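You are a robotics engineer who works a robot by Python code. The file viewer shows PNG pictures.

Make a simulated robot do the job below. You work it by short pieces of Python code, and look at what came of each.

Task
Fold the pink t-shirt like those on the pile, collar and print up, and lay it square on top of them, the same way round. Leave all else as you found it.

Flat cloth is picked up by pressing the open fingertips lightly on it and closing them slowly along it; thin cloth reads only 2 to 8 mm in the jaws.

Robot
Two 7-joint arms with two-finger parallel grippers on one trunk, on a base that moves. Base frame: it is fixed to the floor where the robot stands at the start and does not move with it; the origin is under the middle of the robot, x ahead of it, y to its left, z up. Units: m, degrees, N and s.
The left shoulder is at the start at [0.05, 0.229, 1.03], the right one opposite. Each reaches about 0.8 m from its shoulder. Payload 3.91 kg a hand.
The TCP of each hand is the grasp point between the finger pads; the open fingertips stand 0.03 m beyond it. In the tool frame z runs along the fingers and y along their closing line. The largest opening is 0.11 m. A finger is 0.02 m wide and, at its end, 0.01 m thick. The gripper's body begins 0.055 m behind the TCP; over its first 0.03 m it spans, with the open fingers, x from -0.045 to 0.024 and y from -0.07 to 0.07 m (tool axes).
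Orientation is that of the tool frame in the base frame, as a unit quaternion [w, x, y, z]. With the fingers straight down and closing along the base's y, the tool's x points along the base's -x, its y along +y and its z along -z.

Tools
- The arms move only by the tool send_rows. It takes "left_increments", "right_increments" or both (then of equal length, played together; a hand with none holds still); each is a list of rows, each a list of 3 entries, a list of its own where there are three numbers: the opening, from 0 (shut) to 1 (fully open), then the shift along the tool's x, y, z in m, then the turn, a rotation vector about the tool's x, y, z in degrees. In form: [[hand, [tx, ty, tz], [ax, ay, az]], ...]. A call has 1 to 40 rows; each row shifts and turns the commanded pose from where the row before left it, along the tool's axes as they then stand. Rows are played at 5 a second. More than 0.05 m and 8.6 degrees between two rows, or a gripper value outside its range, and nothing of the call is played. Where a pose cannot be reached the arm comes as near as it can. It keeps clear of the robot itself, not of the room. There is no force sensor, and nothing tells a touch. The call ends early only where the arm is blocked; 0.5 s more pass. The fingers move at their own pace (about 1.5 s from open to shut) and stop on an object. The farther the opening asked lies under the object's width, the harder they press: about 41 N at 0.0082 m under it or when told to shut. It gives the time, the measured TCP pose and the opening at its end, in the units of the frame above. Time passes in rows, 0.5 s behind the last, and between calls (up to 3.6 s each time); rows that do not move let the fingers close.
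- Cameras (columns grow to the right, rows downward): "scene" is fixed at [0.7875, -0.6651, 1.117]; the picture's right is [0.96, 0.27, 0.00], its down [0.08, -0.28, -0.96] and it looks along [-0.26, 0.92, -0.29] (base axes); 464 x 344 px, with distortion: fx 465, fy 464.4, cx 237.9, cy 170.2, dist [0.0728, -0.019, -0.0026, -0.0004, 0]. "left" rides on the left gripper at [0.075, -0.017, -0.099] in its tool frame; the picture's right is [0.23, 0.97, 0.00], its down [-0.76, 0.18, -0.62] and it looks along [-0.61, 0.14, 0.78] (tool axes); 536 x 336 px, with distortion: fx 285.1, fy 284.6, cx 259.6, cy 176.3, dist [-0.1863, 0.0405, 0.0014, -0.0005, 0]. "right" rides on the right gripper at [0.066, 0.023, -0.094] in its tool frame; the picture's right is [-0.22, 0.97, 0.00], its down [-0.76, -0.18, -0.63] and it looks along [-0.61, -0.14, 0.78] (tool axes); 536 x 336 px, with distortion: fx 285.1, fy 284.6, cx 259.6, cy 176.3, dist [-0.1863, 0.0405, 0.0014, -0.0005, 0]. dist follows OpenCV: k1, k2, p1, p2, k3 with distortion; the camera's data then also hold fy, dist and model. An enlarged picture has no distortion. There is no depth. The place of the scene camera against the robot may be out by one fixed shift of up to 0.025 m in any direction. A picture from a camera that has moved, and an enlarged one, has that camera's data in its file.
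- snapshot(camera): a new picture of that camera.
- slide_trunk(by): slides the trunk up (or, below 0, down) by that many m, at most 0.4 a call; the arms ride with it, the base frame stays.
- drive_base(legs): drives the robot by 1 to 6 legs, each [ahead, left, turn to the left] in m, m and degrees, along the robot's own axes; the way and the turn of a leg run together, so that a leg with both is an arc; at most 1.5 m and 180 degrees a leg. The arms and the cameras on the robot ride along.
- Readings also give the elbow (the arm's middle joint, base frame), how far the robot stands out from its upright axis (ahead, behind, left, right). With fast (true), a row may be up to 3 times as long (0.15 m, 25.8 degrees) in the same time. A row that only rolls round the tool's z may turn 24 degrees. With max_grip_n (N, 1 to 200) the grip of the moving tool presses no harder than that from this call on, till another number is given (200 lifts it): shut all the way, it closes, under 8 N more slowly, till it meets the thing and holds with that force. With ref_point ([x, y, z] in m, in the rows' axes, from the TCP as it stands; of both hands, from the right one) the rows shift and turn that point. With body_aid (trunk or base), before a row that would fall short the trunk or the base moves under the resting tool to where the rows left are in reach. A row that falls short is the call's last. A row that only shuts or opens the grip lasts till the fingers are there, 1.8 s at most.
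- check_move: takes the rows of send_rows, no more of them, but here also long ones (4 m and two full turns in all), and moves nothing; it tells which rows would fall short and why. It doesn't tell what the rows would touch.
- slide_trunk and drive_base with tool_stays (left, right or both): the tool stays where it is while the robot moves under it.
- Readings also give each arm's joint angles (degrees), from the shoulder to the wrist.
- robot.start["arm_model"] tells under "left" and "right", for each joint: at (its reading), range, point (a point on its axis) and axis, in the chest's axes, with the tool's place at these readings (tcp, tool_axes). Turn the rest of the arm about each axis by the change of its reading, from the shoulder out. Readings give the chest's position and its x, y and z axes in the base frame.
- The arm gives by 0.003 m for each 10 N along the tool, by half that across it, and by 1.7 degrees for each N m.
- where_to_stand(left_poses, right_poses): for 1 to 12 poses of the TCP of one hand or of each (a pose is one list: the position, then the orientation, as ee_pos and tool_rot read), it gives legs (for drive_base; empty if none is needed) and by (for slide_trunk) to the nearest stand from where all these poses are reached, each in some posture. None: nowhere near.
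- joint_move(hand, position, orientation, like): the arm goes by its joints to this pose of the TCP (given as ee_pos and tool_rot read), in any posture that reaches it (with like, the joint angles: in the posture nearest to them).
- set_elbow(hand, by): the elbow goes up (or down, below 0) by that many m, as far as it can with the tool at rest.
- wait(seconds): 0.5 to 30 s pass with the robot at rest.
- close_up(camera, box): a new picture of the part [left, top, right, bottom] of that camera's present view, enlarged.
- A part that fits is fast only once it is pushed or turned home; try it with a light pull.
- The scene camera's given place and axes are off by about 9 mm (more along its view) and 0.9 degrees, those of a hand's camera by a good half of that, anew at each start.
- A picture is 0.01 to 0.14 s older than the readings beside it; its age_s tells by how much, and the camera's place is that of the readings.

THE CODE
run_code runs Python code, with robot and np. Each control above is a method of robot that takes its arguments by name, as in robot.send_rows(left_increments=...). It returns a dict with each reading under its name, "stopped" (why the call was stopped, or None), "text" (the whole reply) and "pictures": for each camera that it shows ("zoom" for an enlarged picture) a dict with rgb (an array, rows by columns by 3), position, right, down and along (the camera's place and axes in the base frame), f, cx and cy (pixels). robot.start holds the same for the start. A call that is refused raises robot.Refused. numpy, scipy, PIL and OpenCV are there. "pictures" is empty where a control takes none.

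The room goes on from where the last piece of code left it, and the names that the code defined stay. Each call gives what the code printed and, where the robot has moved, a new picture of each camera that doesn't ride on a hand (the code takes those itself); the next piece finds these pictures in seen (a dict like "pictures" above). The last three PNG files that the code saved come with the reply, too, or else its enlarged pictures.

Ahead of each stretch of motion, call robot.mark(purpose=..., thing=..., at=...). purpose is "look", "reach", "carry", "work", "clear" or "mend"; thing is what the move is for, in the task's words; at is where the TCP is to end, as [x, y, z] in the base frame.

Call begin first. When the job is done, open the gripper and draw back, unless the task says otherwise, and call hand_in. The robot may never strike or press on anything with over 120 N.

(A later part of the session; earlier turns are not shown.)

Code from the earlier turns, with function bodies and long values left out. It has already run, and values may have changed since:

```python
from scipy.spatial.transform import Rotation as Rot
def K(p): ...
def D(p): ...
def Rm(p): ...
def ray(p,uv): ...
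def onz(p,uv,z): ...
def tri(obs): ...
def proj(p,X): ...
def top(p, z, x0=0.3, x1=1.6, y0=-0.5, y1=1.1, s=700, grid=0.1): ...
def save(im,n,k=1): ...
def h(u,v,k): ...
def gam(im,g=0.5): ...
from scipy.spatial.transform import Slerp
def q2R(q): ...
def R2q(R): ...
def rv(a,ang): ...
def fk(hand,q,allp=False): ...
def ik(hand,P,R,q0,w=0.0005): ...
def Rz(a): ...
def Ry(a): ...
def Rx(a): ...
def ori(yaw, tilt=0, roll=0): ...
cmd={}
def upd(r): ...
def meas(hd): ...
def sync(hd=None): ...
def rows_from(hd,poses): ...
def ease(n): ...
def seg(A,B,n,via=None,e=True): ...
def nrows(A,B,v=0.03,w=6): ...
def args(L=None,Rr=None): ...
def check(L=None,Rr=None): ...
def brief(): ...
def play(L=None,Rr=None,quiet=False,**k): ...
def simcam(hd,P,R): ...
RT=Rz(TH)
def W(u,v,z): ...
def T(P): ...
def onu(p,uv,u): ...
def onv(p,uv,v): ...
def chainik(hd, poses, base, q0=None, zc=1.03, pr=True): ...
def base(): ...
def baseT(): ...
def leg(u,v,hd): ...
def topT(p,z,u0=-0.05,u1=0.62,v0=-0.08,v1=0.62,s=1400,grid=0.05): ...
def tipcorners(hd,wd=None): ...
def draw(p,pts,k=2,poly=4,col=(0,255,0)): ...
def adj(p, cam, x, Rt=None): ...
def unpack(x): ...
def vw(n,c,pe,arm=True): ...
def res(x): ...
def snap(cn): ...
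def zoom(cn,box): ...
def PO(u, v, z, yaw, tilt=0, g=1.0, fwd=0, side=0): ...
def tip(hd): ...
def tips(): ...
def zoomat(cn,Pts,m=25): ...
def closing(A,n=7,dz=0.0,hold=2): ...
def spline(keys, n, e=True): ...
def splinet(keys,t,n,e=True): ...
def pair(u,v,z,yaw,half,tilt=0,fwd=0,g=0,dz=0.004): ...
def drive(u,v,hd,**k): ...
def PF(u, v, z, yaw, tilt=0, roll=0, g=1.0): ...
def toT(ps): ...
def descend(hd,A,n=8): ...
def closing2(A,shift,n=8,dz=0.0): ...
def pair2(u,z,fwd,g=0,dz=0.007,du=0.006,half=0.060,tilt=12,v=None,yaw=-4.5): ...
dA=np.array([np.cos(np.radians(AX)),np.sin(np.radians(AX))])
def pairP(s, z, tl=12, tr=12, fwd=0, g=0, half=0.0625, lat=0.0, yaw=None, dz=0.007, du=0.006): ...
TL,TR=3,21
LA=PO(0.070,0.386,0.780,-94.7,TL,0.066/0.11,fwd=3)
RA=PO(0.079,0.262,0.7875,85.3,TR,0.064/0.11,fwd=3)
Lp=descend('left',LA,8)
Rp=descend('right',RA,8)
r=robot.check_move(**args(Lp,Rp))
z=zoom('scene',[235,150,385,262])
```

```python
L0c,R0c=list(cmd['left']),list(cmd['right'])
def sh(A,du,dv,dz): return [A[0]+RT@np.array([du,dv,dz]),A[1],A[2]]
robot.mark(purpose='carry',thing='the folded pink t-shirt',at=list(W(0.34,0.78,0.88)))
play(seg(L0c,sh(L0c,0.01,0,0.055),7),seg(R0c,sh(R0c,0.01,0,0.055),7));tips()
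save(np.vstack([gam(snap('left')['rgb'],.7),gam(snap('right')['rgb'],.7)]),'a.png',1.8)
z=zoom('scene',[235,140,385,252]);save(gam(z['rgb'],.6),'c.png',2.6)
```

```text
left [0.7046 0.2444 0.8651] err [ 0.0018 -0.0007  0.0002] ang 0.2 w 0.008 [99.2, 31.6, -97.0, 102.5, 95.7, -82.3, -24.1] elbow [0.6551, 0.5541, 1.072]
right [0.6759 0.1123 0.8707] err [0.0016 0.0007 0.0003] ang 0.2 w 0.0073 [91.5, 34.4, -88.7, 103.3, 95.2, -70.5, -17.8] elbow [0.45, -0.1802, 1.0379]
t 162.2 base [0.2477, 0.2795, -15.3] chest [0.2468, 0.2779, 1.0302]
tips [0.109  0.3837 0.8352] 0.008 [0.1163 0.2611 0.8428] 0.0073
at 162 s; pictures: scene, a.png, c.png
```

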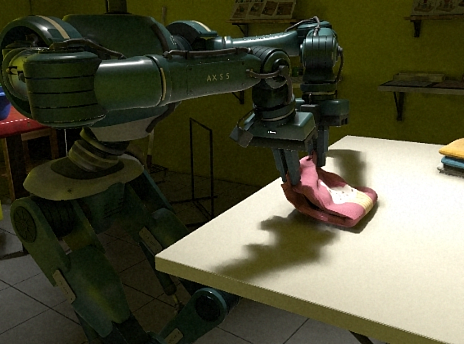

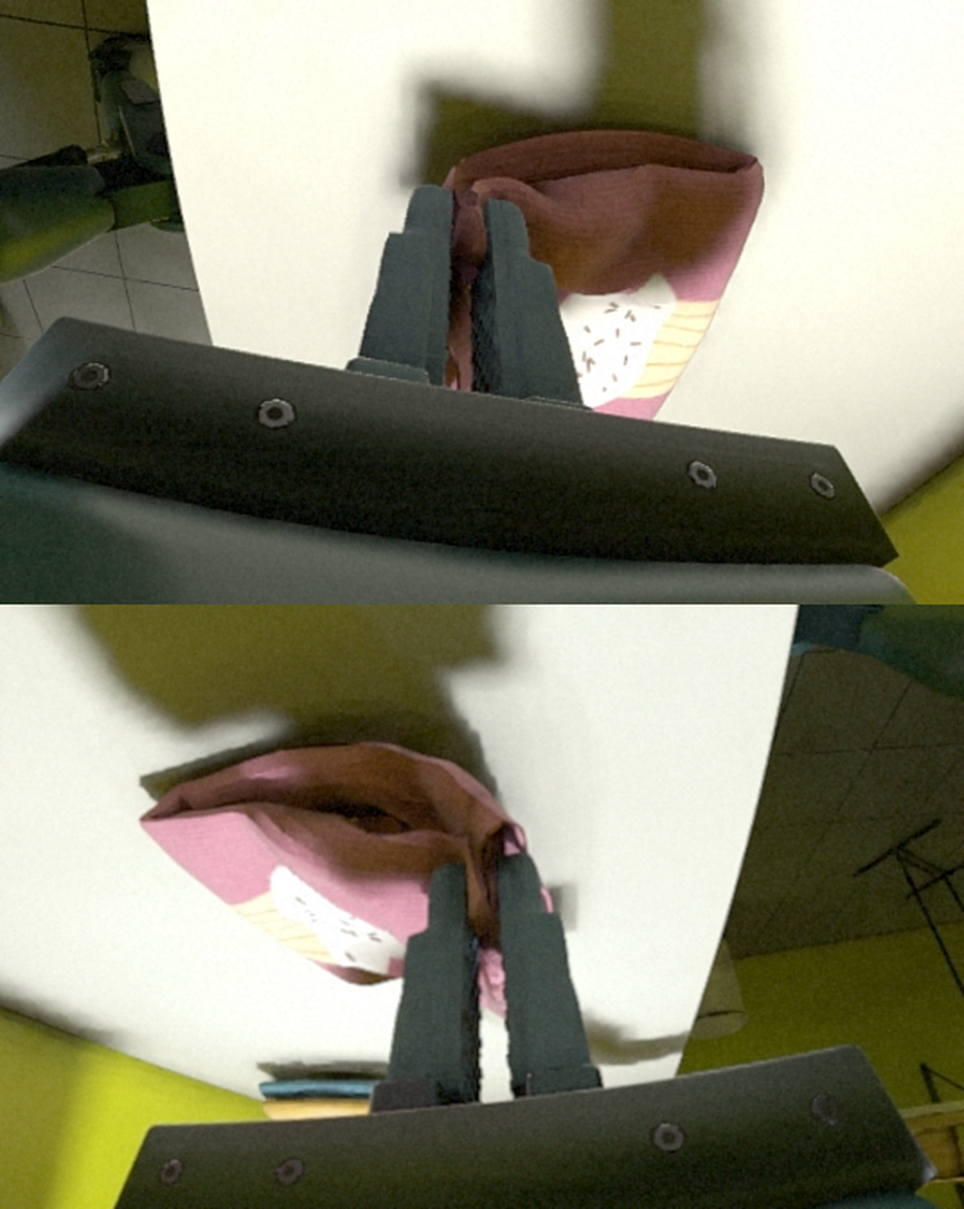

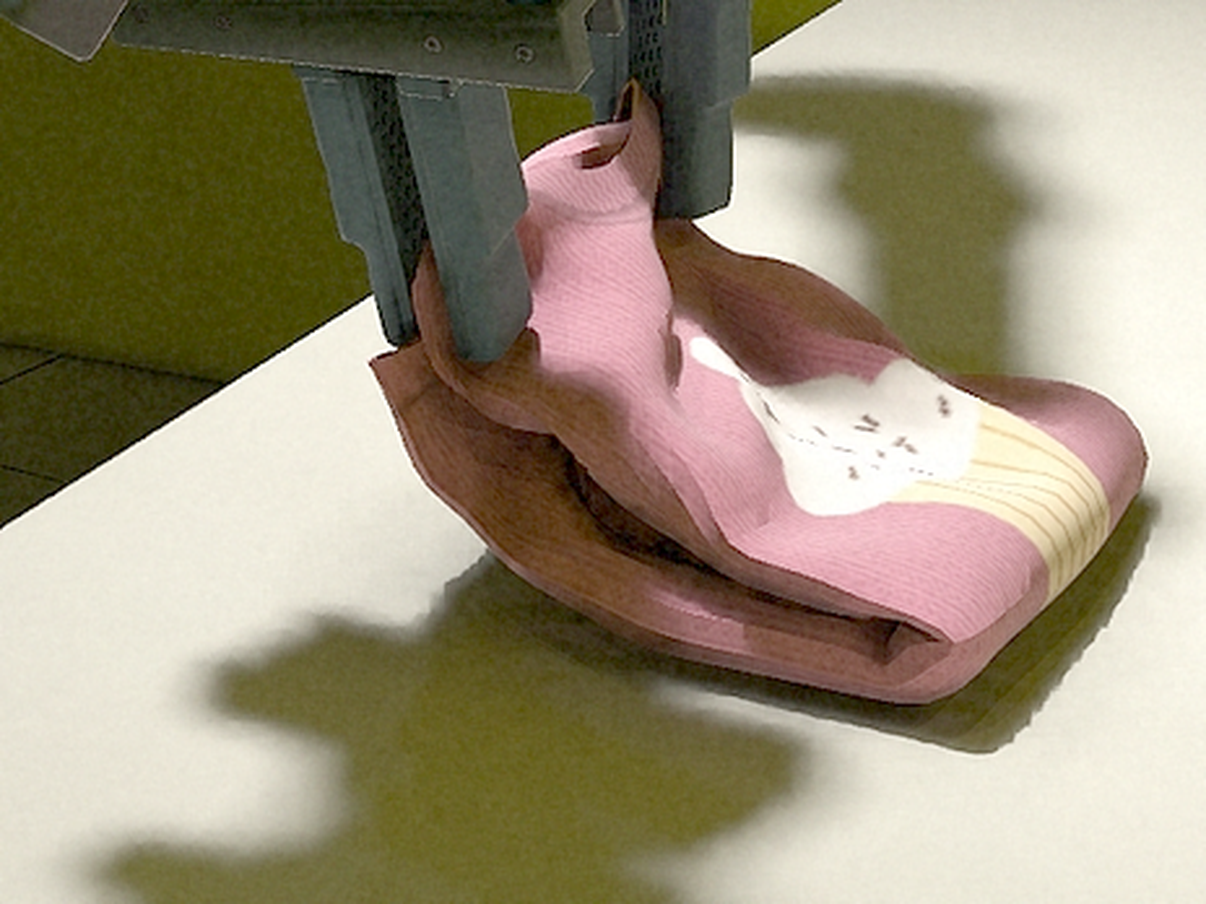

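```python
off=[(0.035,0,0.12),(0.035,0,0.175),(0.02,0,0.225)]
t=[0,.4,.72,1]
Lp=splinet([cmd['left']]+[sh(L0c,*o) for o in off],t,14);Rp=splinet([cmd['right']]+[sh(R0c,*o) for o in off],t,14)
r=robot.check_move(**args(Lp,Rp));print(r['text'])
if 'every row' in r['text']:
    play(Lp,Rp);tips()
    save(np.vstack([gam(snap('left')['rgb'],.7),gam(snap('right')['rgb'],.7)]),'a.png',1.8)
    z=zoom('scene',[225,60,395,190]);save(gam(z['rgb'],.55),'c.png',2.6)
```

```text
every row is in reach
left [0.7137 0.2422 1.0361] err [ 0.0013 -0.0003  0.0012] ang 0.3 w 0.008 [113.7, 27.2, -86.7, 88.7, 110.0, -100.1, -29.9] elbow [0.639, 0.5358, 1.1449]
right [0.6852 0.1095 1.0402] err [ 0.0012  0.0005 -0.0002] ang 0.3 w 0.0073 [106.7, 28.9, -78.4, 90.0, 110.1, -88.5, -20.4] elbow [0.4579, -0.1549, 1.114]
t 165.4 base [0.2477, 0.2795, -15.3] chest [0.2467, 0.2781, 1.0297]
tips [0.1184 0.3839 1.0062] 0.008 [0.1259 0.2606 1.0122] 0.0073
at 167 s; pictures: scene, a.png, c.png
```

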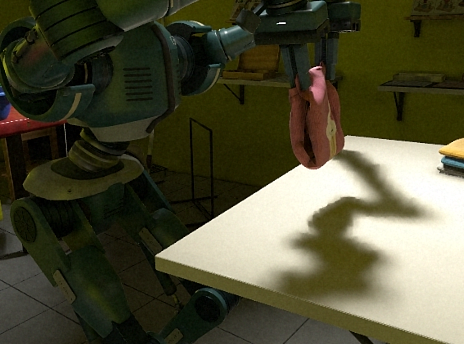

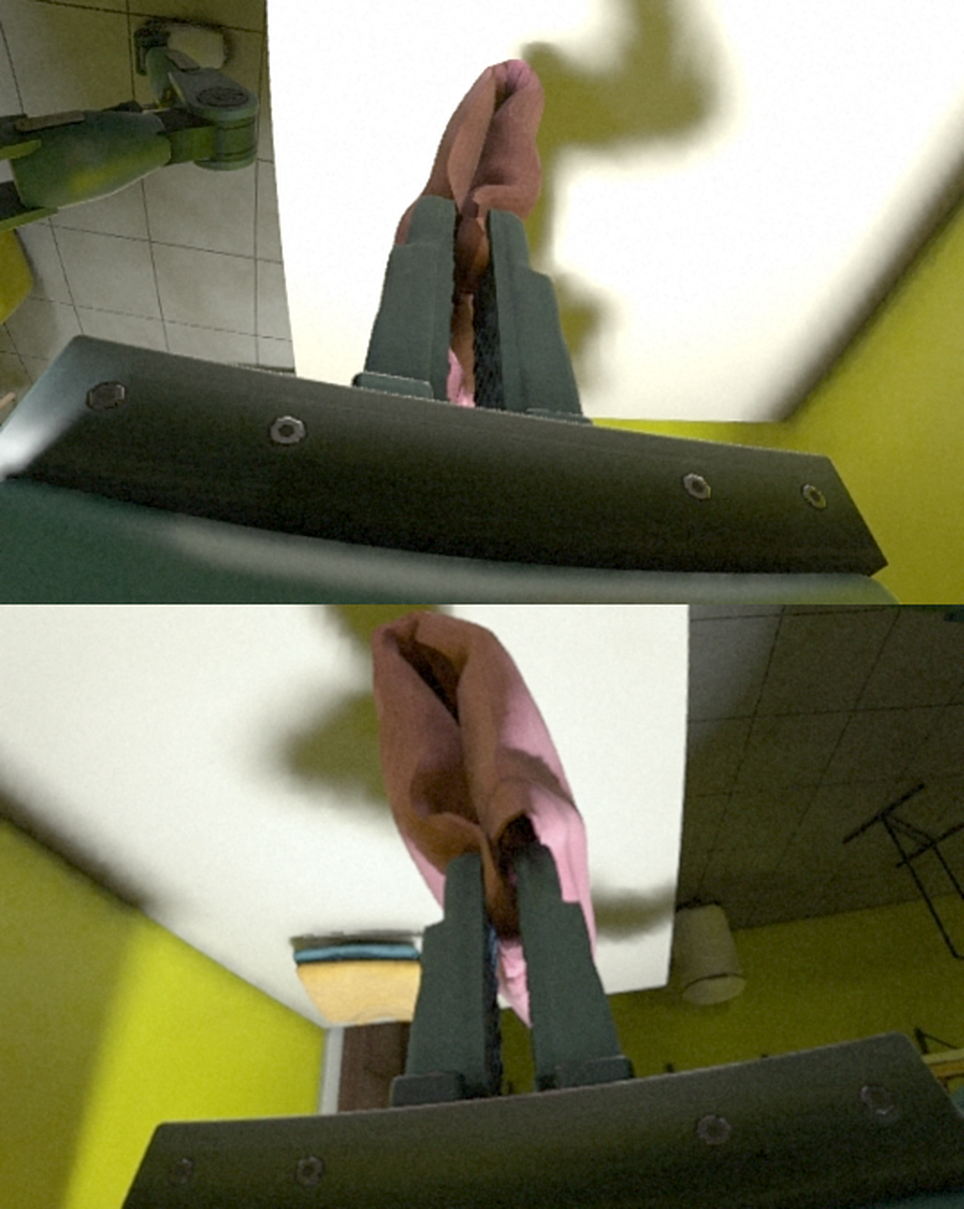

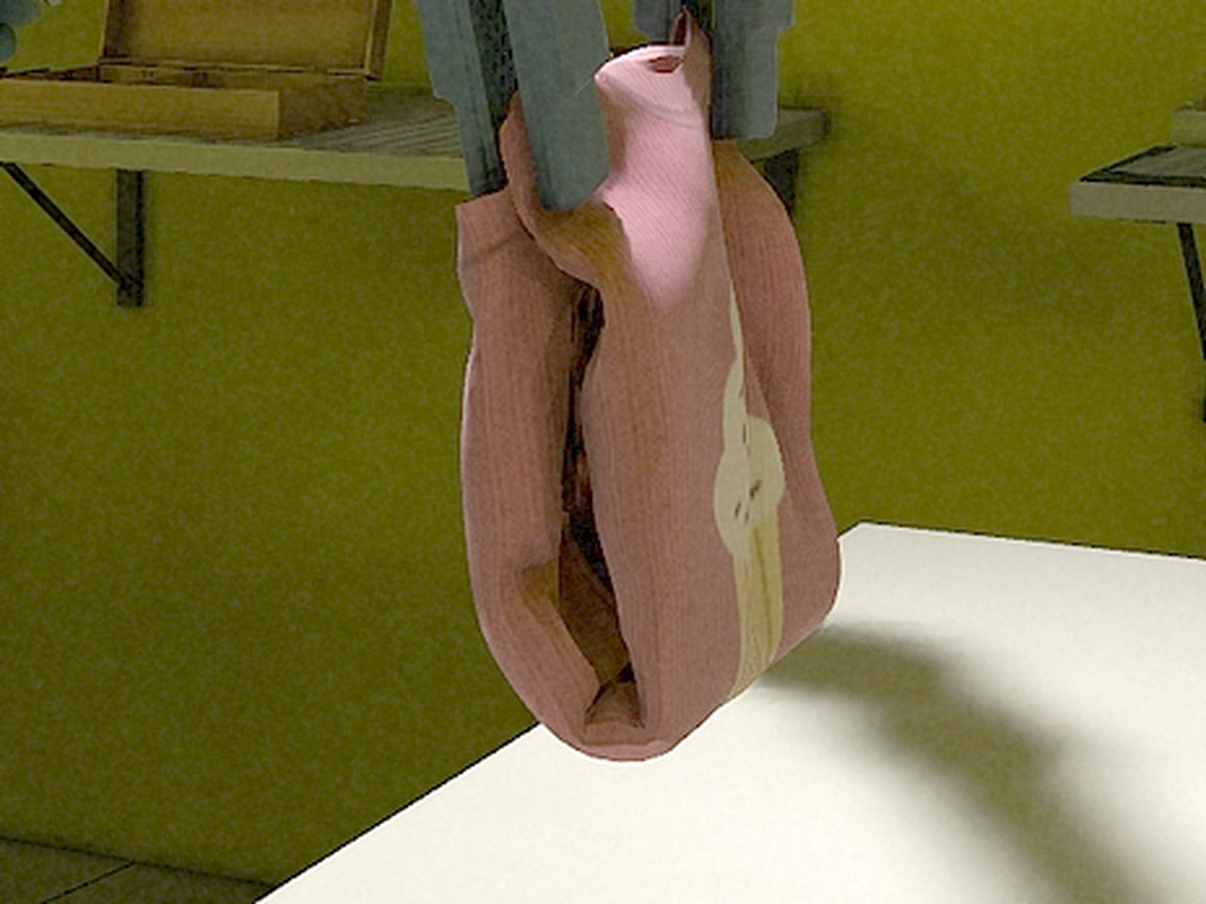

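```python
R15=snap('right')
print('bin',T(onz(R15,h(700,905-605,1.8),0)),'rack',T(onz(R15,h(870,830-605,1.8),0)),'bottom',onv(z,h(630,760,2.6),0.24))
bn=T(onz(R15,h(700,905-605,1.8),0))
if bn[1]>1.5:
    robot.mark(purpose='carry',thing='the folded pink t-shirt',at=list(W(0.34,0.78,0.88)))
    drive(-0.14,0.88,-32)
    L16=snap('left');R16=snap('right')
    save(np.vstack([gam(L16['rgb'],.8),gam(R16['rgb'],.8)]),'a.png',1.8)
    z=zoom('scene',[264,50,464,200]);save(gam(z['rgb'],.55),'c.png',2.6)
```

```text
bin [-0.3607  2.1068  0.    ] rack [-0.9886  1.7604  0.    ] bottom [0.1592 0.24   0.874 ]
STOPPED stopped in leg 1: the robot was blocked (the scanner: something stands in the base's way); the commanded pose is now the measured one t: 179.8
left_ee_pos: [0.9407, 0.4955, 1.0353]
left_tool_rot: [0.034, 0.931, 0.362, -0.014]
left_width: 0.008
left_joint angles: [113.7, 27.2, -86.8, 88.6, 110.0, -100.0, -29.9]
left_elbow: [1.012, 0.79, 1.145]
right_ee_pos: [0.853, 0.3914, 1.0401]
right_tool_rot: [0.179, -0.36, 0.915, 0.043]
right_width: 0.0073
right_joint angles: [106.7, 28.9, -78.4, 90.0, 110.1, -88.4, -20.1]
right_elbow: [0.5281, 0.2641, 1.1139]
trunk travel left (down, up): [-0.25, 0.253]
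robot x, y, heading: [0.5436, 0.7462, -43.2]
stands out: [0.52, 0.3, 0.42, 0.43]
chest position: [0.544, 0.7454, 1.0294]
chest axes: [[0.7293, -0.6842, 0.0], [0.6842, 0.7293, 0.0], [0.0, 0.0, 1.0]]
stopped in leg 1: the robot was blocked (the scanner: something stands in the base's way); the commanded pose is now the measured one
left [0.9407 0.4955 1.0353] err [0. 0. 0.] ang 0.0 w 0.008 [113.7, 27.2, -86.8, 88.6, 110.0, -100.0, -29.9] elbow [1.012, 0.79, 1.145]
right [0.853  0.3914 1.0401] err [0. 0. 0.] ang 0.0 w 0.0073 [106.7, 28.9, -78.4, 90.0, 110.1, -88.4, -20.1] elbow [0.5281, 0.2641, 1.1139]
t 179.8 base [0.5436, 0.7462, -43.2] chest [0.544, 0.7454, 1.0294]
baseT [ -0.178   0.828 -28.2  ]
tips [0.2711 0.6869 1.0054] 0.008 [0.2198 0.5741 1.0121] 0.0073
at 180 s; pictures: scene, a.png, c.png
```

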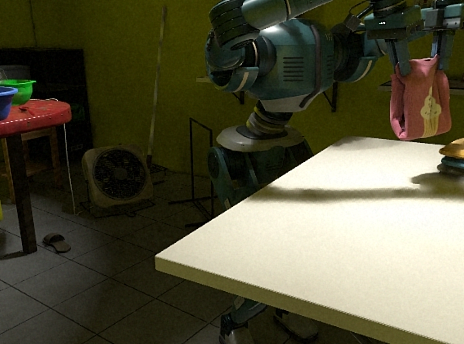

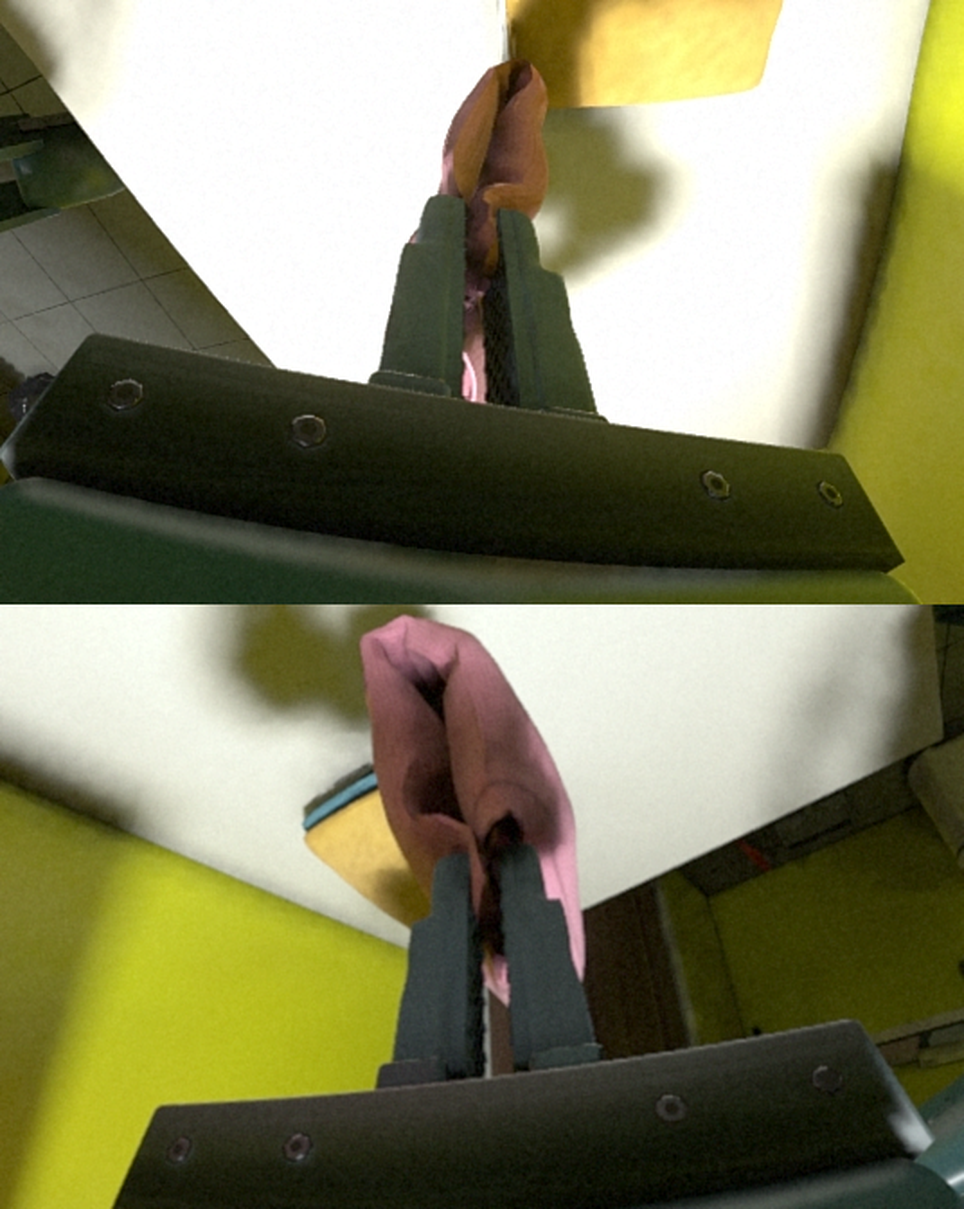

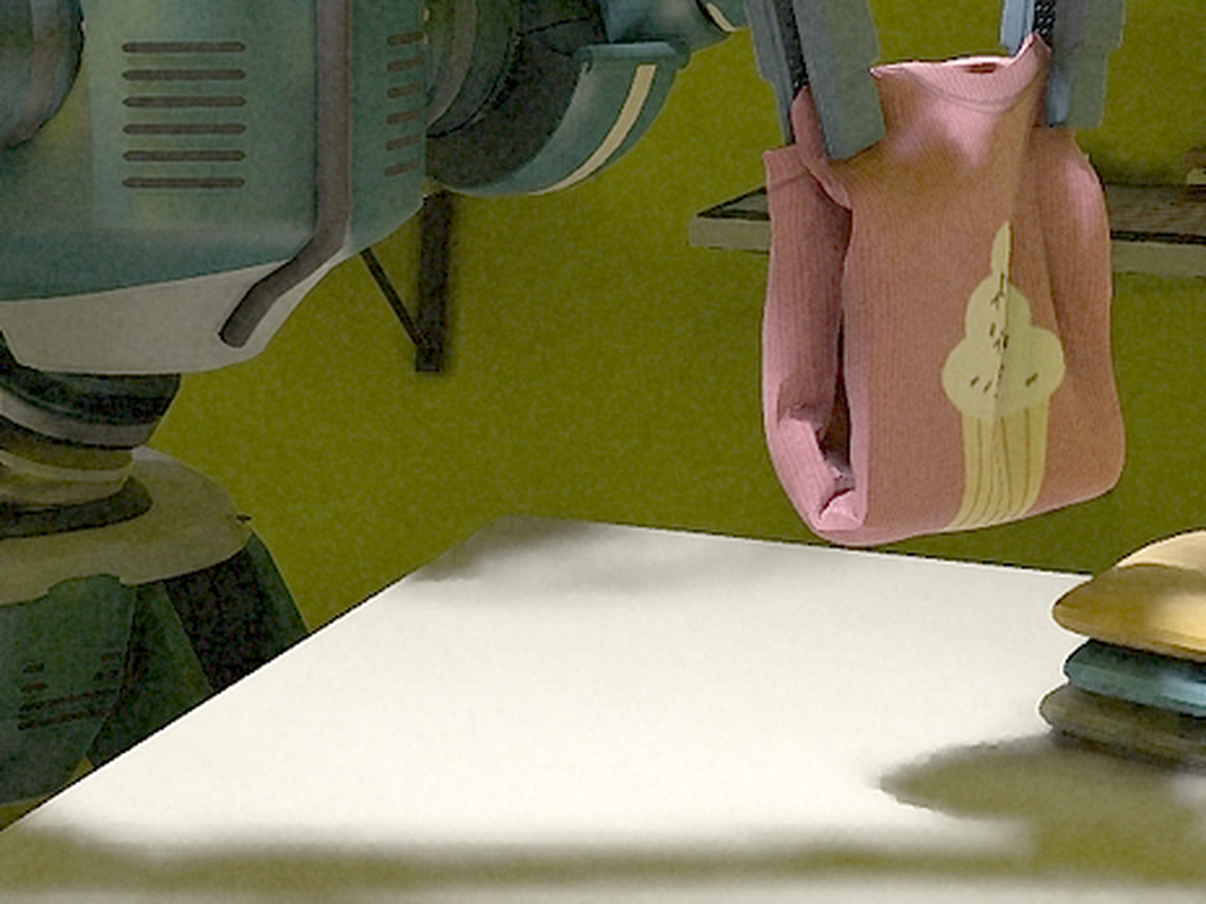

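```python
save(topT(L16,0.836,0.22,0.56,0.54,0.88,2500,0.02),'a.png')
FOLD=np.array([0.370,0.626]);DROT=-98.5
def placed(ds,z,fwd=0,dtl=0,dtr=0,g=0,lat=0,drot=0):
    # the two grips as at the pick-up, carried rigidly onto the pile; ds: shift towards the fold end; z: tip height (true)
    a=DROT+drot;Rr=Rz(a)[:2,:2];gc=FOLD+Rz(DROT)[:2,:2]@(np.array([0.0983,0.322])-[0.229,0.312])-ds*dA+lat*np.array([dA[1],-dA[0]])
    out=[]
    for sg,tt,zz,o in[(1,TL+dtl,z,np.zeros(2)),(-1,TR+dtr,z+0.008,0.007*np.array([np.cos(np.radians(-28)),np.sin(np.radians(-28))]))]:
        p=gc+Rr@np.array([0,sg*0.061])+o
        R=RT@Rz(a-4.7)@Ry(-fwd)@ori(-90*sg,tt);out.append([W(p[0],p[1],zz)-R[:,2]*0.03,R,g])
    return out
ks=[placed(0.125,1.0,20,-8,4),placed(0.12,0.973,19,-8,4),placed(0.083,0.943,13,-6,3),placed(0.04,0.90,7,-3,1),placed(0,0.848,2),placed(-0.03,0.848,2)]
chainik('left',toT([k[0] for k in ks]),baseT(),[105,10,-86,40,104,-95,-130]);chainik('right',toT([k[1] for k in ks]),baseT(),[115,5,-92,80,95,-92,50])
def rotpath(A,B,n):
    # both hands turn about their common middle
    ca=(A[0][0]+A[1][0])/2;cb=(B[0][0]+B[1][0])/2;da=A[0][0]-ca;db=B[0][0]-cb
    ang=np.degrees(np.arctan2(np.cross(da,db)[2],da[:2]@db[:2]));o=[[],[]]
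    sl=[Slerp([0,1],Rot.from_matrix([A[i][1],Rz(-ang)@B[i][1]])) for i in(0,1)]
    for s in np.clip(ease(n),0,1):
        cc=ca+(cb-ca)*s;d=Rz(ang*s)@(da*(1-s)+Rz(-ang)@db*s)
        for i,sg in[(0,1),(1,-1)]: o[i].append([cc+sg*d,Rz(ang*s)@sl[i](s).as_matrix(),0.0])
    return o
Lp,Rp=rotpath([cmd['left'],cmd['right']],ks[0],20)
check(Lp+[k[0] for k in ks[1:]],Rp+[k[1] for k in ks[1:]])
```

```text
left [0.431 0.634 1.028] e 0.000 0.0 [ 105.   17.  -84.   46.  104.  -90. -132.] elbow [0.26 0.93 1.11] wrist [0.43 0.7  1.21]
left [0.432 0.638 1.001] e 0.000 0.0 [ 103.   19.  -85.   51.  103.  -88. -131.] elbow [0.27 0.94 1.1 ] wrist [0.43 0.7  1.18]
left [0.441 0.671 0.972] e 0.000 0.0 [ 102.   22.  -87.   52.  101.  -91. -133.] elbow [0.27 0.96 1.09] wrist [0.44 0.71 1.16]
left [0.451 0.709 0.93 ] e 0.000 0.0 [  99.   25.  -90.   54.  100.  -93. -135.] elbow [0.28 0.97 1.08] wrist [0.46 0.73 1.12]
left [0.461 0.745 0.878] e 0.000 0.0 [  95.   27.  -94.   54.   98.  -93. -138.] elbow [0.28 0.98 1.06] wrist [0.47 0.75 1.07]
left [0.468 0.775 0.878] e 0.000 0.0 [  96.   32.  -94.   57.   98.  -93. -140.] elbow [0.28 1.01 1.06] wrist [0.48 0.78 1.07]
right [0.307 0.65  1.034] e 0.000 0.0 [119.  -6. -97.  69.  89. -94.  53.] elbow [0.02 0.52 1.18] wrist [0.24 0.73 1.2 ]
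right [0.308 0.654 1.007] e 0.000 0.0 [117.  -6. -98.  71.  87. -92.  56.] elbow [0.03 0.52 1.16] wrist [0.24 0.73 1.17]
right [0.316 0.687 0.978] e 0.000 0.0 [113.  -9. -97.  69.  88. -88.  60.] elbow [0.04 0.53 1.15] wrist [0.25 0.74 1.15]
right [0.326 0.726 0.936] e 0.000 0.0 [108. -13. -97.  66.  87. -83.  63.] elbow [0.05 0.55 1.12] wrist [0.26 0.76 1.11]
right [0.335 0.763 0.884] e 0.000 0.0 [101. -18. -99.  62.  85. -77.  66.] elbow [0.06 0.57 1.08] wrist [0.27 0.78 1.06]
right [0.342 0.792 0.884] e 0.003 0.8 [ 95. -22. -90.  57.  75. -83.  65.] elbow [0.07 0.59 1.05] wrist [0.27 0.81 1.06]
left_increments 25 max step 0.0639292206852037 6.707590733669704
right_increments 25 max step 0.06385397102220515 6.3242662695755145
every row is in reach
at 180 s; pictures: scene, a.png
```

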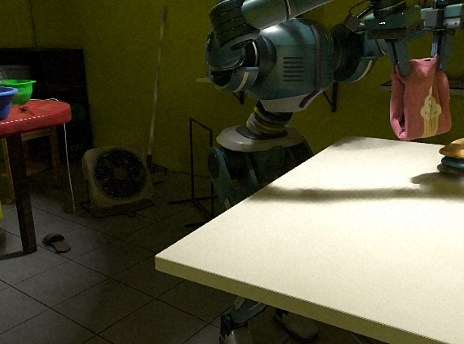

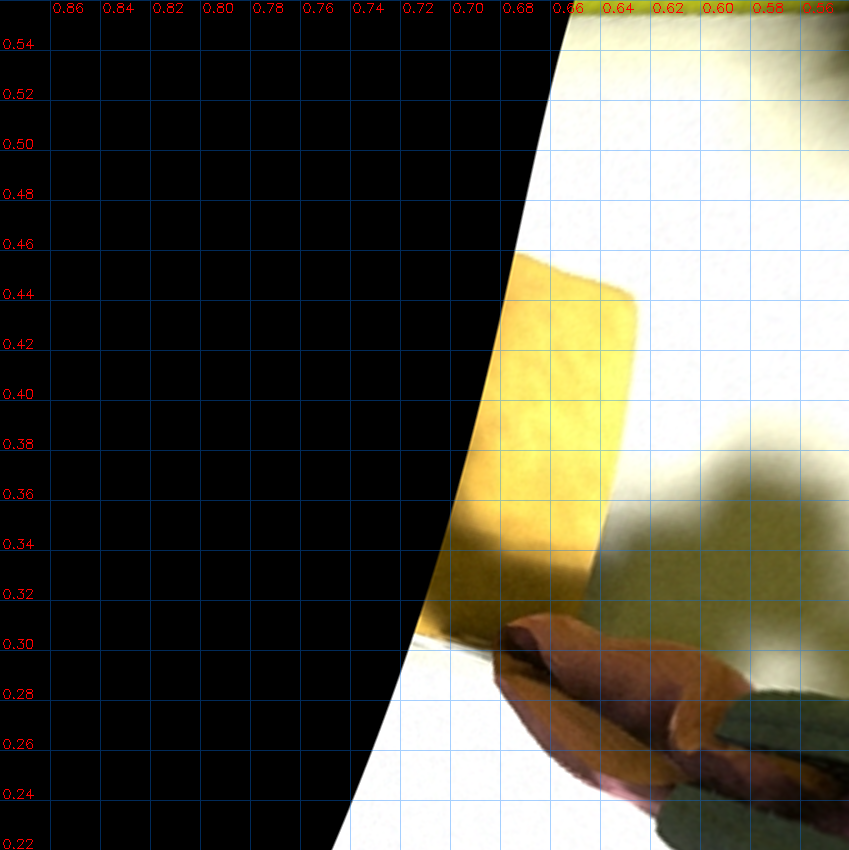

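```python
FOLD=np.array([0.368,0.631])
Lp,Rp=rotpath([cmd['left'],cmd['right']],placed(0.125,1.0,20,-8,4),20)
robot.mark(purpose='carry',thing='the folded pink t-shirt',at=list(placed(0,0.848,2)[1][0]))
play(Lp,Rp);tips()
L17=snap('left');R17=snap('right')
save(np.vstack([gam(L17['rgb'],1.0),gam(R17['rgb'],1.0)]),'a.png',1.8)
save(np.hstack([topT(L17,0.833,0.24,0.56,0.56,0.88,2000,0.02),topT(R17,0.840,0.24,0.56,0.56,0.88,2000,0.02)]),'b.png')
z=zoom('scene',[364,70,464,190]);save(gam(z['rgb'],.55),'c.png',2.2)
```

```text
left [1.0797 0.4069 1.0292] err [-0.0011  0.0012  0.0011] ang 0.3 w 0.0077 [103.9, 19.0, -79.7, 49.9, 100.4, -91.3, -130.3] elbow [1.0052, 0.7399, 1.105]
right [0.9645 0.4543 1.0342] err [-0.0003  0.0008  0.0007] ang 0.4 w 0.007 [118.4, -6.4, -95.1, 69.5, 87.8, -95.2, 53.7] elbow [0.6578, 0.3992, 1.174]
t 184.8 base [0.5436, 0.7462, -43.2] chest [0.544, 0.7455, 1.0296]
tips [0.4281 0.6288 1.0011] 0.0077 [0.3146 0.6436 1.0086] 0.007
at 187 s; pictures: scene, a.png, b.png, c.png
```

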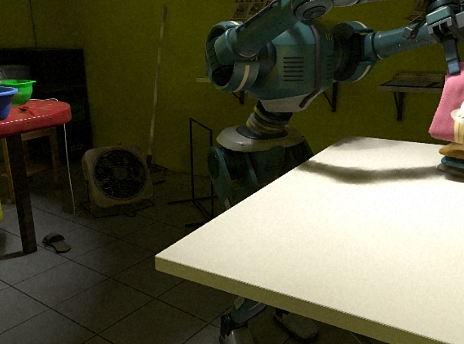

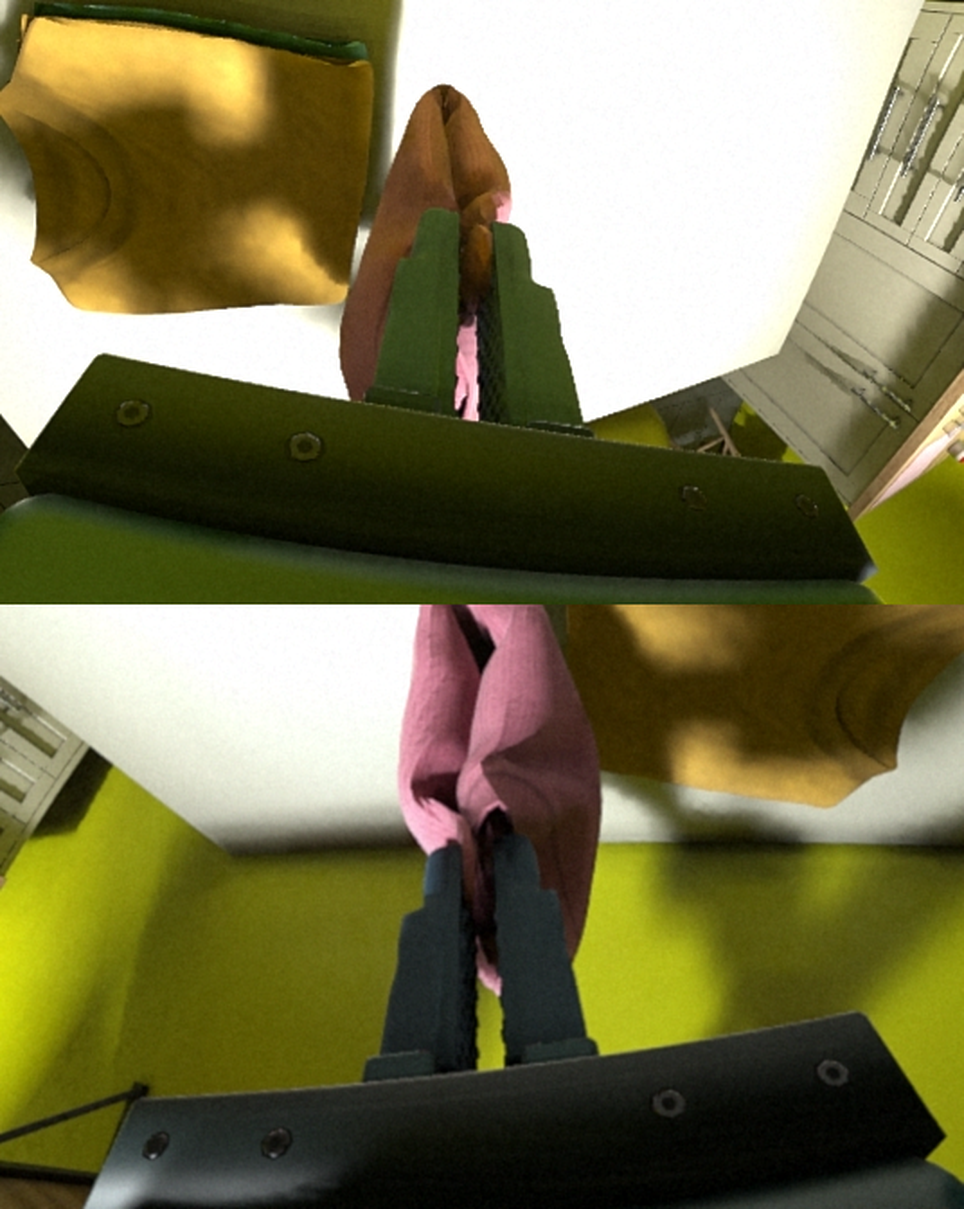

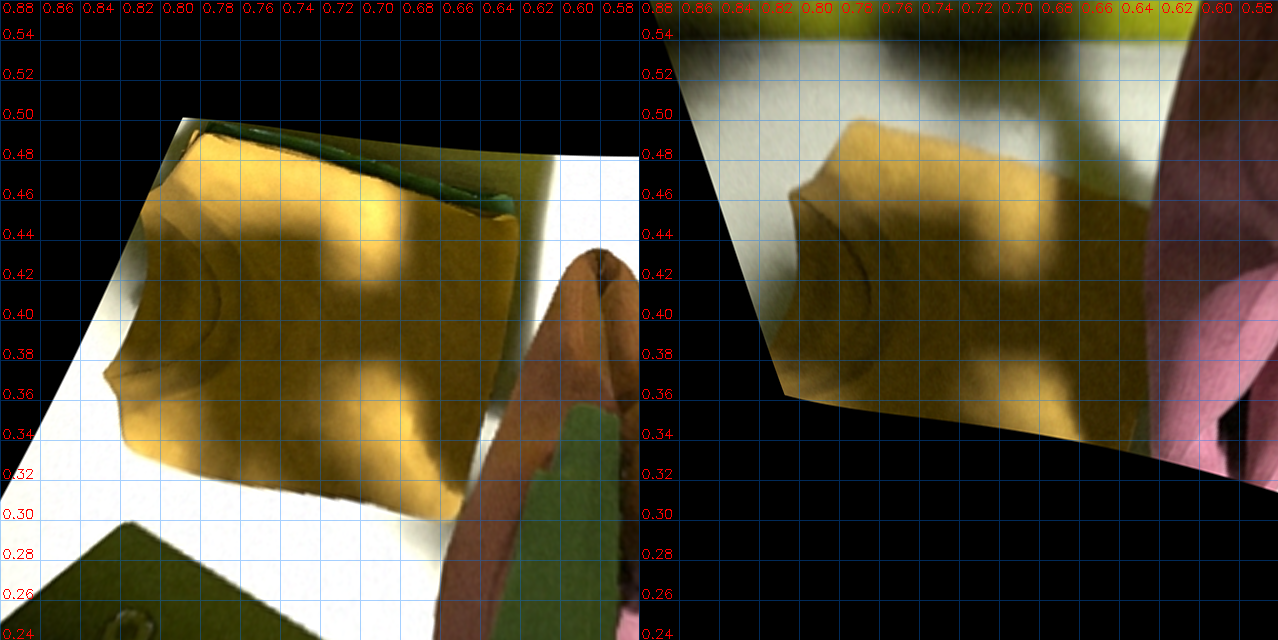

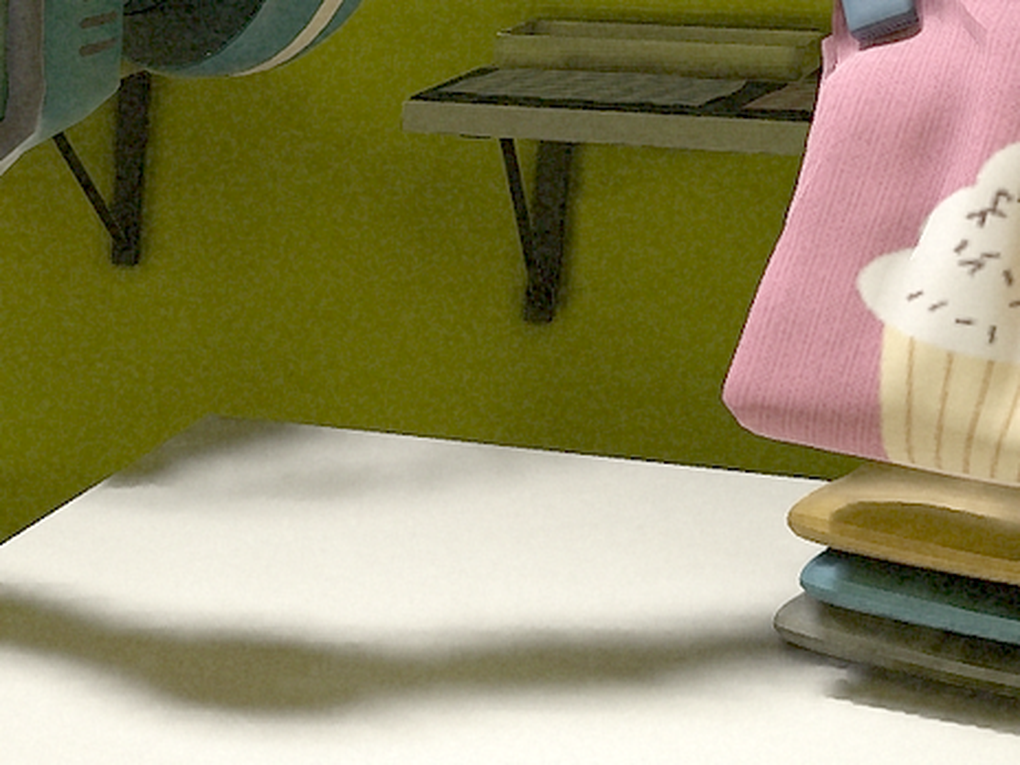

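```python
print('near corner',onv(z,h(725,400,2.2),0.635),'far corner',T(onz(L17,h(445,86,1.8),0.878)))
FOLD=np.array([0.374,0.632]);DROT=-98.2
def placed(ds,z,fwd=0,dtl=0,dtr=0,g=0,lat=0,drot=0):
    a=DROT+drot;Rr=Rz(a)[:2,:2];gc=FOLD+Rz(DROT)[:2,:2]@(np.array([0.0983,0.322])-[0.229,0.312])-ds*dA+lat*np.array([dA[1],-dA[0]])
    out=[]
    for sg,tt,zz,o in[(1,TL+dtl,z,np.zeros(2)),(-1,TR+dtr,z+0.008,np.array([0.003,-0.003]))]:
        p=gc+Rr@np.array([0,sg*0.061])+o
        R=RT@Rz(a-4.7)@Ry(-fwd)@ori(-90*sg,tt);out.append([W(p[0],p[1],zz)-R[:,2]*0.03,R,g])
    return out
ks=[placed(0.102,0.988,19,-7,3),placed(0.09,0.962,17,-5,2),placed(0.062,0.928,13,-3,1),placed(0.03,0.892,8,-1,0),placed(0.006,0.862,4)]
t=[0,.2,.38,.58,.8,1]
Lp=splinet([cmd['left']]+[k[0] for k in ks],t,20);Rp=splinet([cmd['right']]+[k[1] for k in ks],t,20)
r=robot.check_move(**args(Lp,Rp));print(r['text'])
if 'every row' in r['text']:
    play(Lp,Rp);tips()
    L18=snap('left');R18=snap('right')
    save(np.vstack([gam(L18['rgb'],0.8),gam(R18['rgb'],0.8)]),'a.png',1.8)
    save(np.hstack([topT(L18,0.845,0.24,0.56,0.56,0.88,2000,0.02),topT(R18,0.852,0.24,0.56,0.56,0.88,2000,0.02)]),'b.png')
    z=zoom('scene',[384,100,464,190]);save(gam(z['rgb'],.55),'c.png',2.2)
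```

```text
near corner [0.2762 0.635  0.8719] far corner [0.4454 0.5946 0.878 ]
every row is in reach
left [1.1413 0.5034 0.8928] err [-0.0008  0.0018  0.0009] ang 0.2 w 0.0077 [94.1, 28.9, -87.3, 55.1, 95.1, -95.4, -138.0] elbow [1.0319, 0.783, 1.051]
right [1.0213 0.5525 0.8983] err [0.0001 0.0008 0.0004] ang 0.3 w 0.0066 [102.9, -19.0, -97.6, 60.6, 85.4, -80.1, 64.7] elbow [0.7102, 0.4398, 1.0911]
t 194.0 base [0.5436, 0.7462, -43.2] chest [0.544, 0.7455, 1.0295]
tips [0.4604 0.7468 0.8629] 0.0077 [0.3438 0.7605 0.8704] 0.0066
at 194 s; pictures: scene, a.png, b.png, c.png
```

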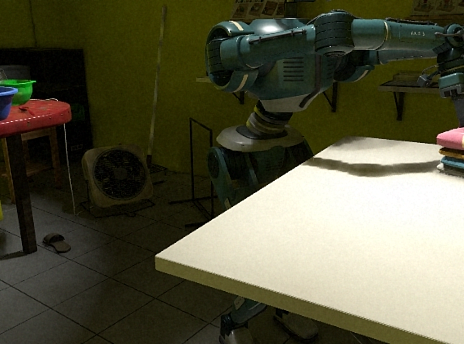

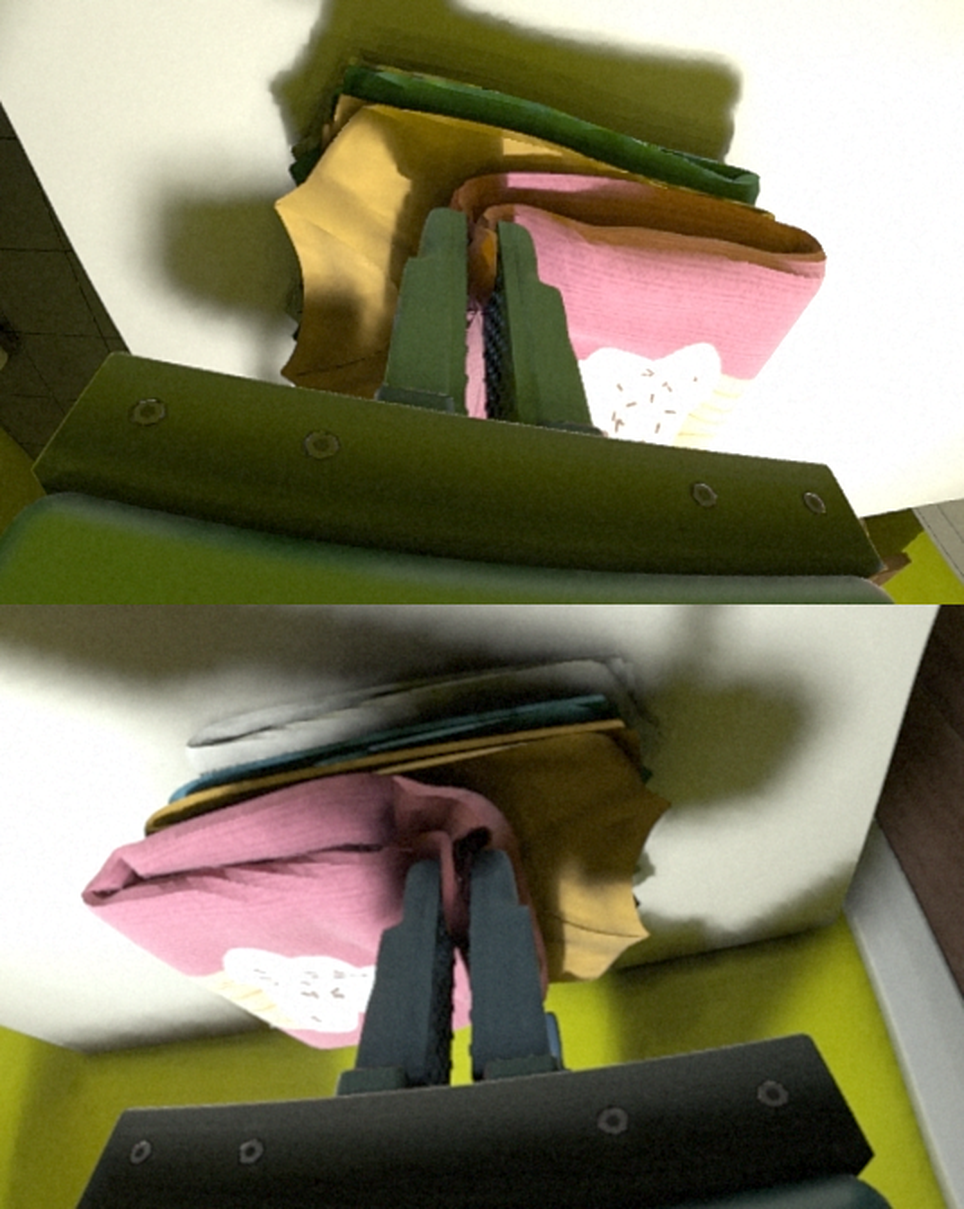

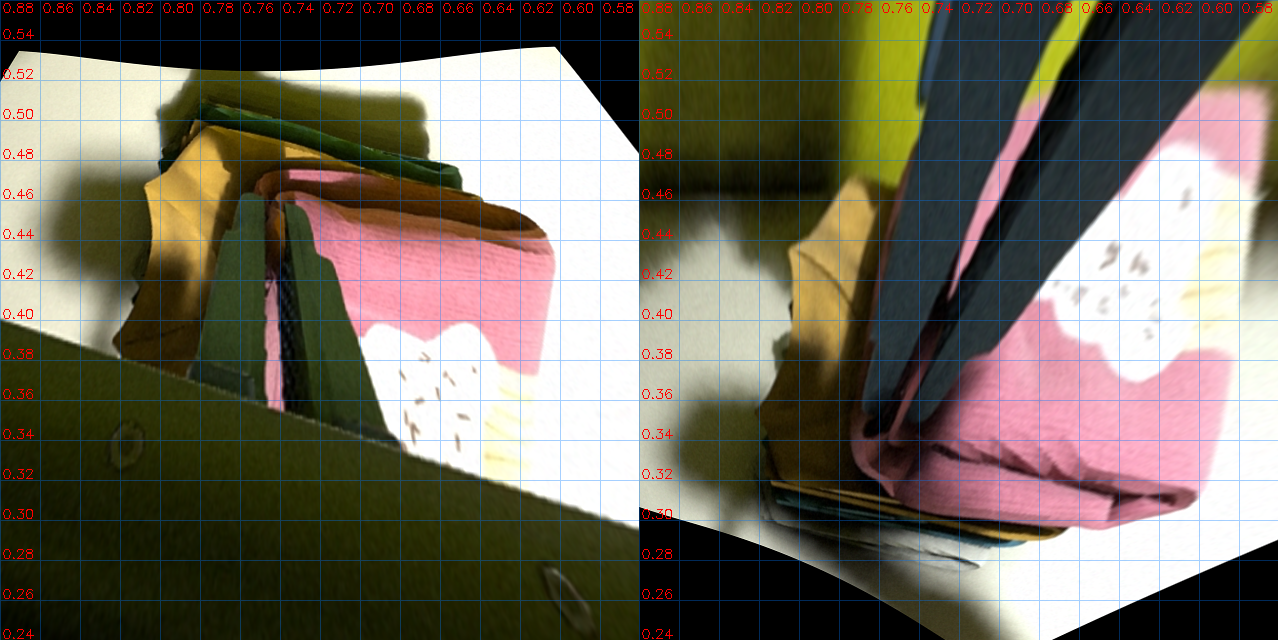

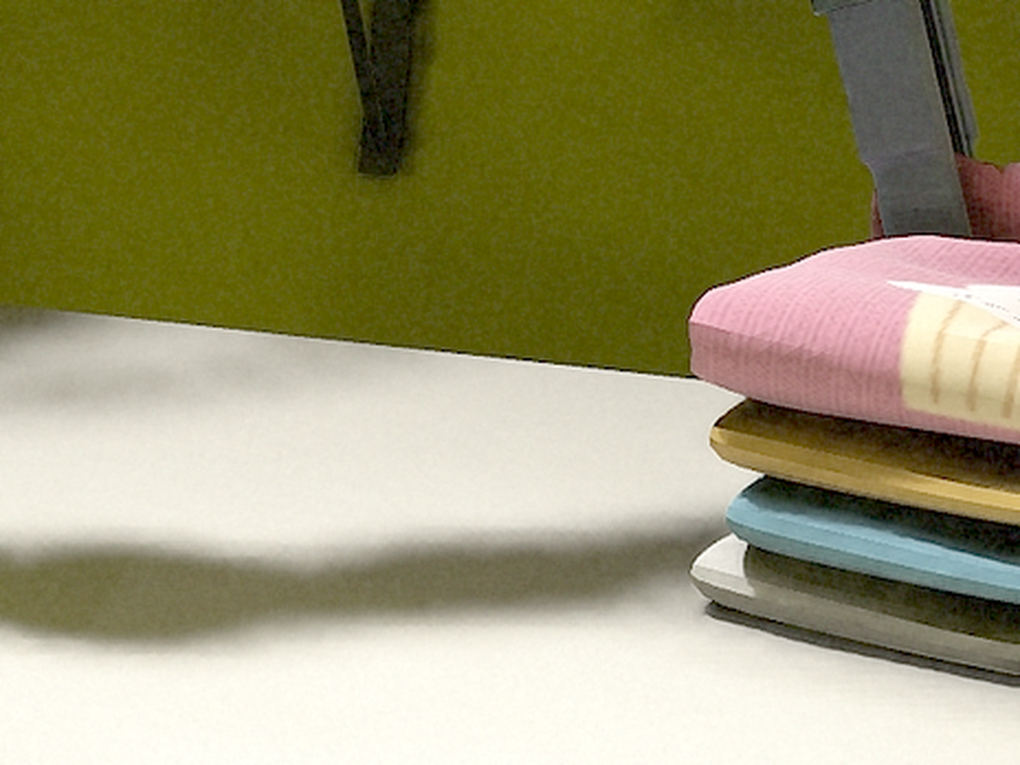

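```python
print('pink near',[T(x) if i==0 else x for i,x in enumerate(tri([(z,h(690,325,2.2)),(R18,h(82,897-605,1.8))]))])
print('yellow near',[T(x) if i==0 else x for i,x in enumerate(tri([(z,h(710,435,2.2)),(R18,h(146,830-605,1.8))]))])
for zz in[0.85,0.856]: print('pink far',T(onz(L18,h(825,255,1.8),zz)))
print('yellow far',T(onz(L18,h(773,215,1.8),0.83)))
save(np.hstack([topT(L18,0.855,0.24,0.56,0.56,0.88,2000,0.02),topT(L18,0.832,0.24,0.56,0.56,0.88,2000,0.02)]),'b.png')
```

```text
pink near [array([0.2963, 0.6286, 0.8632]), [0.0024252180938276143, 0.002425218093827524]]
yellow near [array([0.3033, 0.6414, 0.8316]), [0.003043192691282991, 0.0030431926912830518]]
pink far [0.4478 0.6137 0.85  ]
pink far [0.4521 0.62   0.856 ]
yellow far [0.4525 0.6277 0.83  ]
at 194 s; pictures: b.png
```

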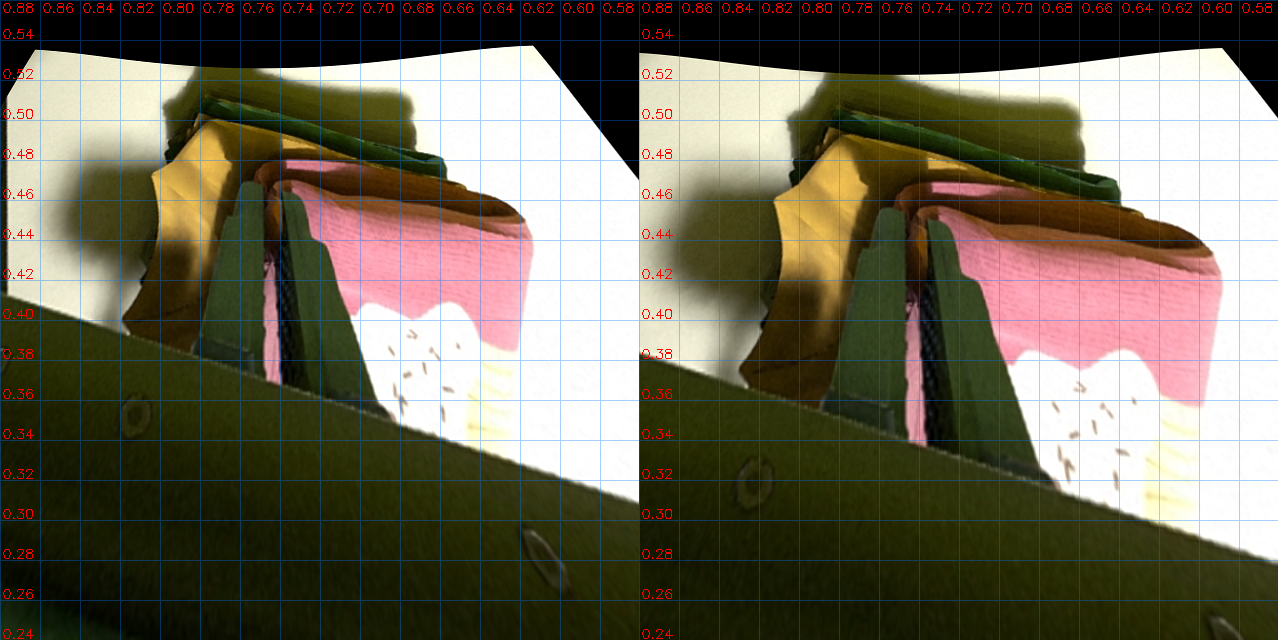

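```python
def inner(ds,z,fwd,w,dtl=0,dtr=0):
    # poses for which the inner (fold-side) fingertip's face is at ds, z
    out=placed(ds,z,fwd,dtl,dtr,w/0.11)
    for A in out:
        y=A[1][:,1];sgn=1 if (y@RT)[:2]@dA>0 else -1
        A[0]=A[0]+sgn*y*(w-0.008)/2 if w>0.008 else A[0]
    return out
ks=[placed(-0.002,0.851,2),placed(-0.003,0.848,1),inner(-0.003,0.848,-2,0.025),inner(-0.003,0.848,-7,0.05),inner(-0.004,0.850,-11,0.066)]
t=[0,.2,.33,.55,.8,1]
Lp=splinet([cmd['left']]+[k[0] for k in ks],t,15,False);Rp=splinet([cmd['right']]+[k[1] for k in ks],t,15,False)
r=robot.check_move(**args(Lp,Rp));print(r['text'])
if 'every row' in r['text']:
    robot.mark(purpose='carry',thing='the folded pink t-shirt',at=list(Rp[4][0]))
    play(Lp,Rp);tips()
    L19=snap('left');R19=snap('right')
    save(gam(L19['rgb'],0.7),'a.png',2);save(gam(R19['rgb'],0.7),'b.png',2)
    z=zoom('scene',[384,100,464,190]);save(gam(z['rgb'],.55),'c.png',2.2)
```

```text
every row is in reach
left [1.1553 0.5296 0.8862] err [-0.0012  0.0009  0.0013] ang 0.2 w 0.0658 [96.4, 25.8, -94.9, 52.7, 89.7, -101.4, -138.4] elbow [1.0261, 0.768, 1.061]
right [1.0359 0.5791 0.8923] err [ 0.0001 -0.0001  0.0013] ang 0.3 w 0.0661 [98.7, -15.6, -94.0, 64.2, 84.9, -69.6, 69.1] elbow [0.706, 0.4212, 1.0729]
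t 197.5 base [0.5436, 0.7462, -43.2] chest [0.5438, 0.7455, 1.0303]
tips [0.4687 0.7833 0.8568] 0.0658 [0.3527 0.7971 0.8648] 0.0661
at 197 s; pictures: scene, a.png, b.png, c.png
```

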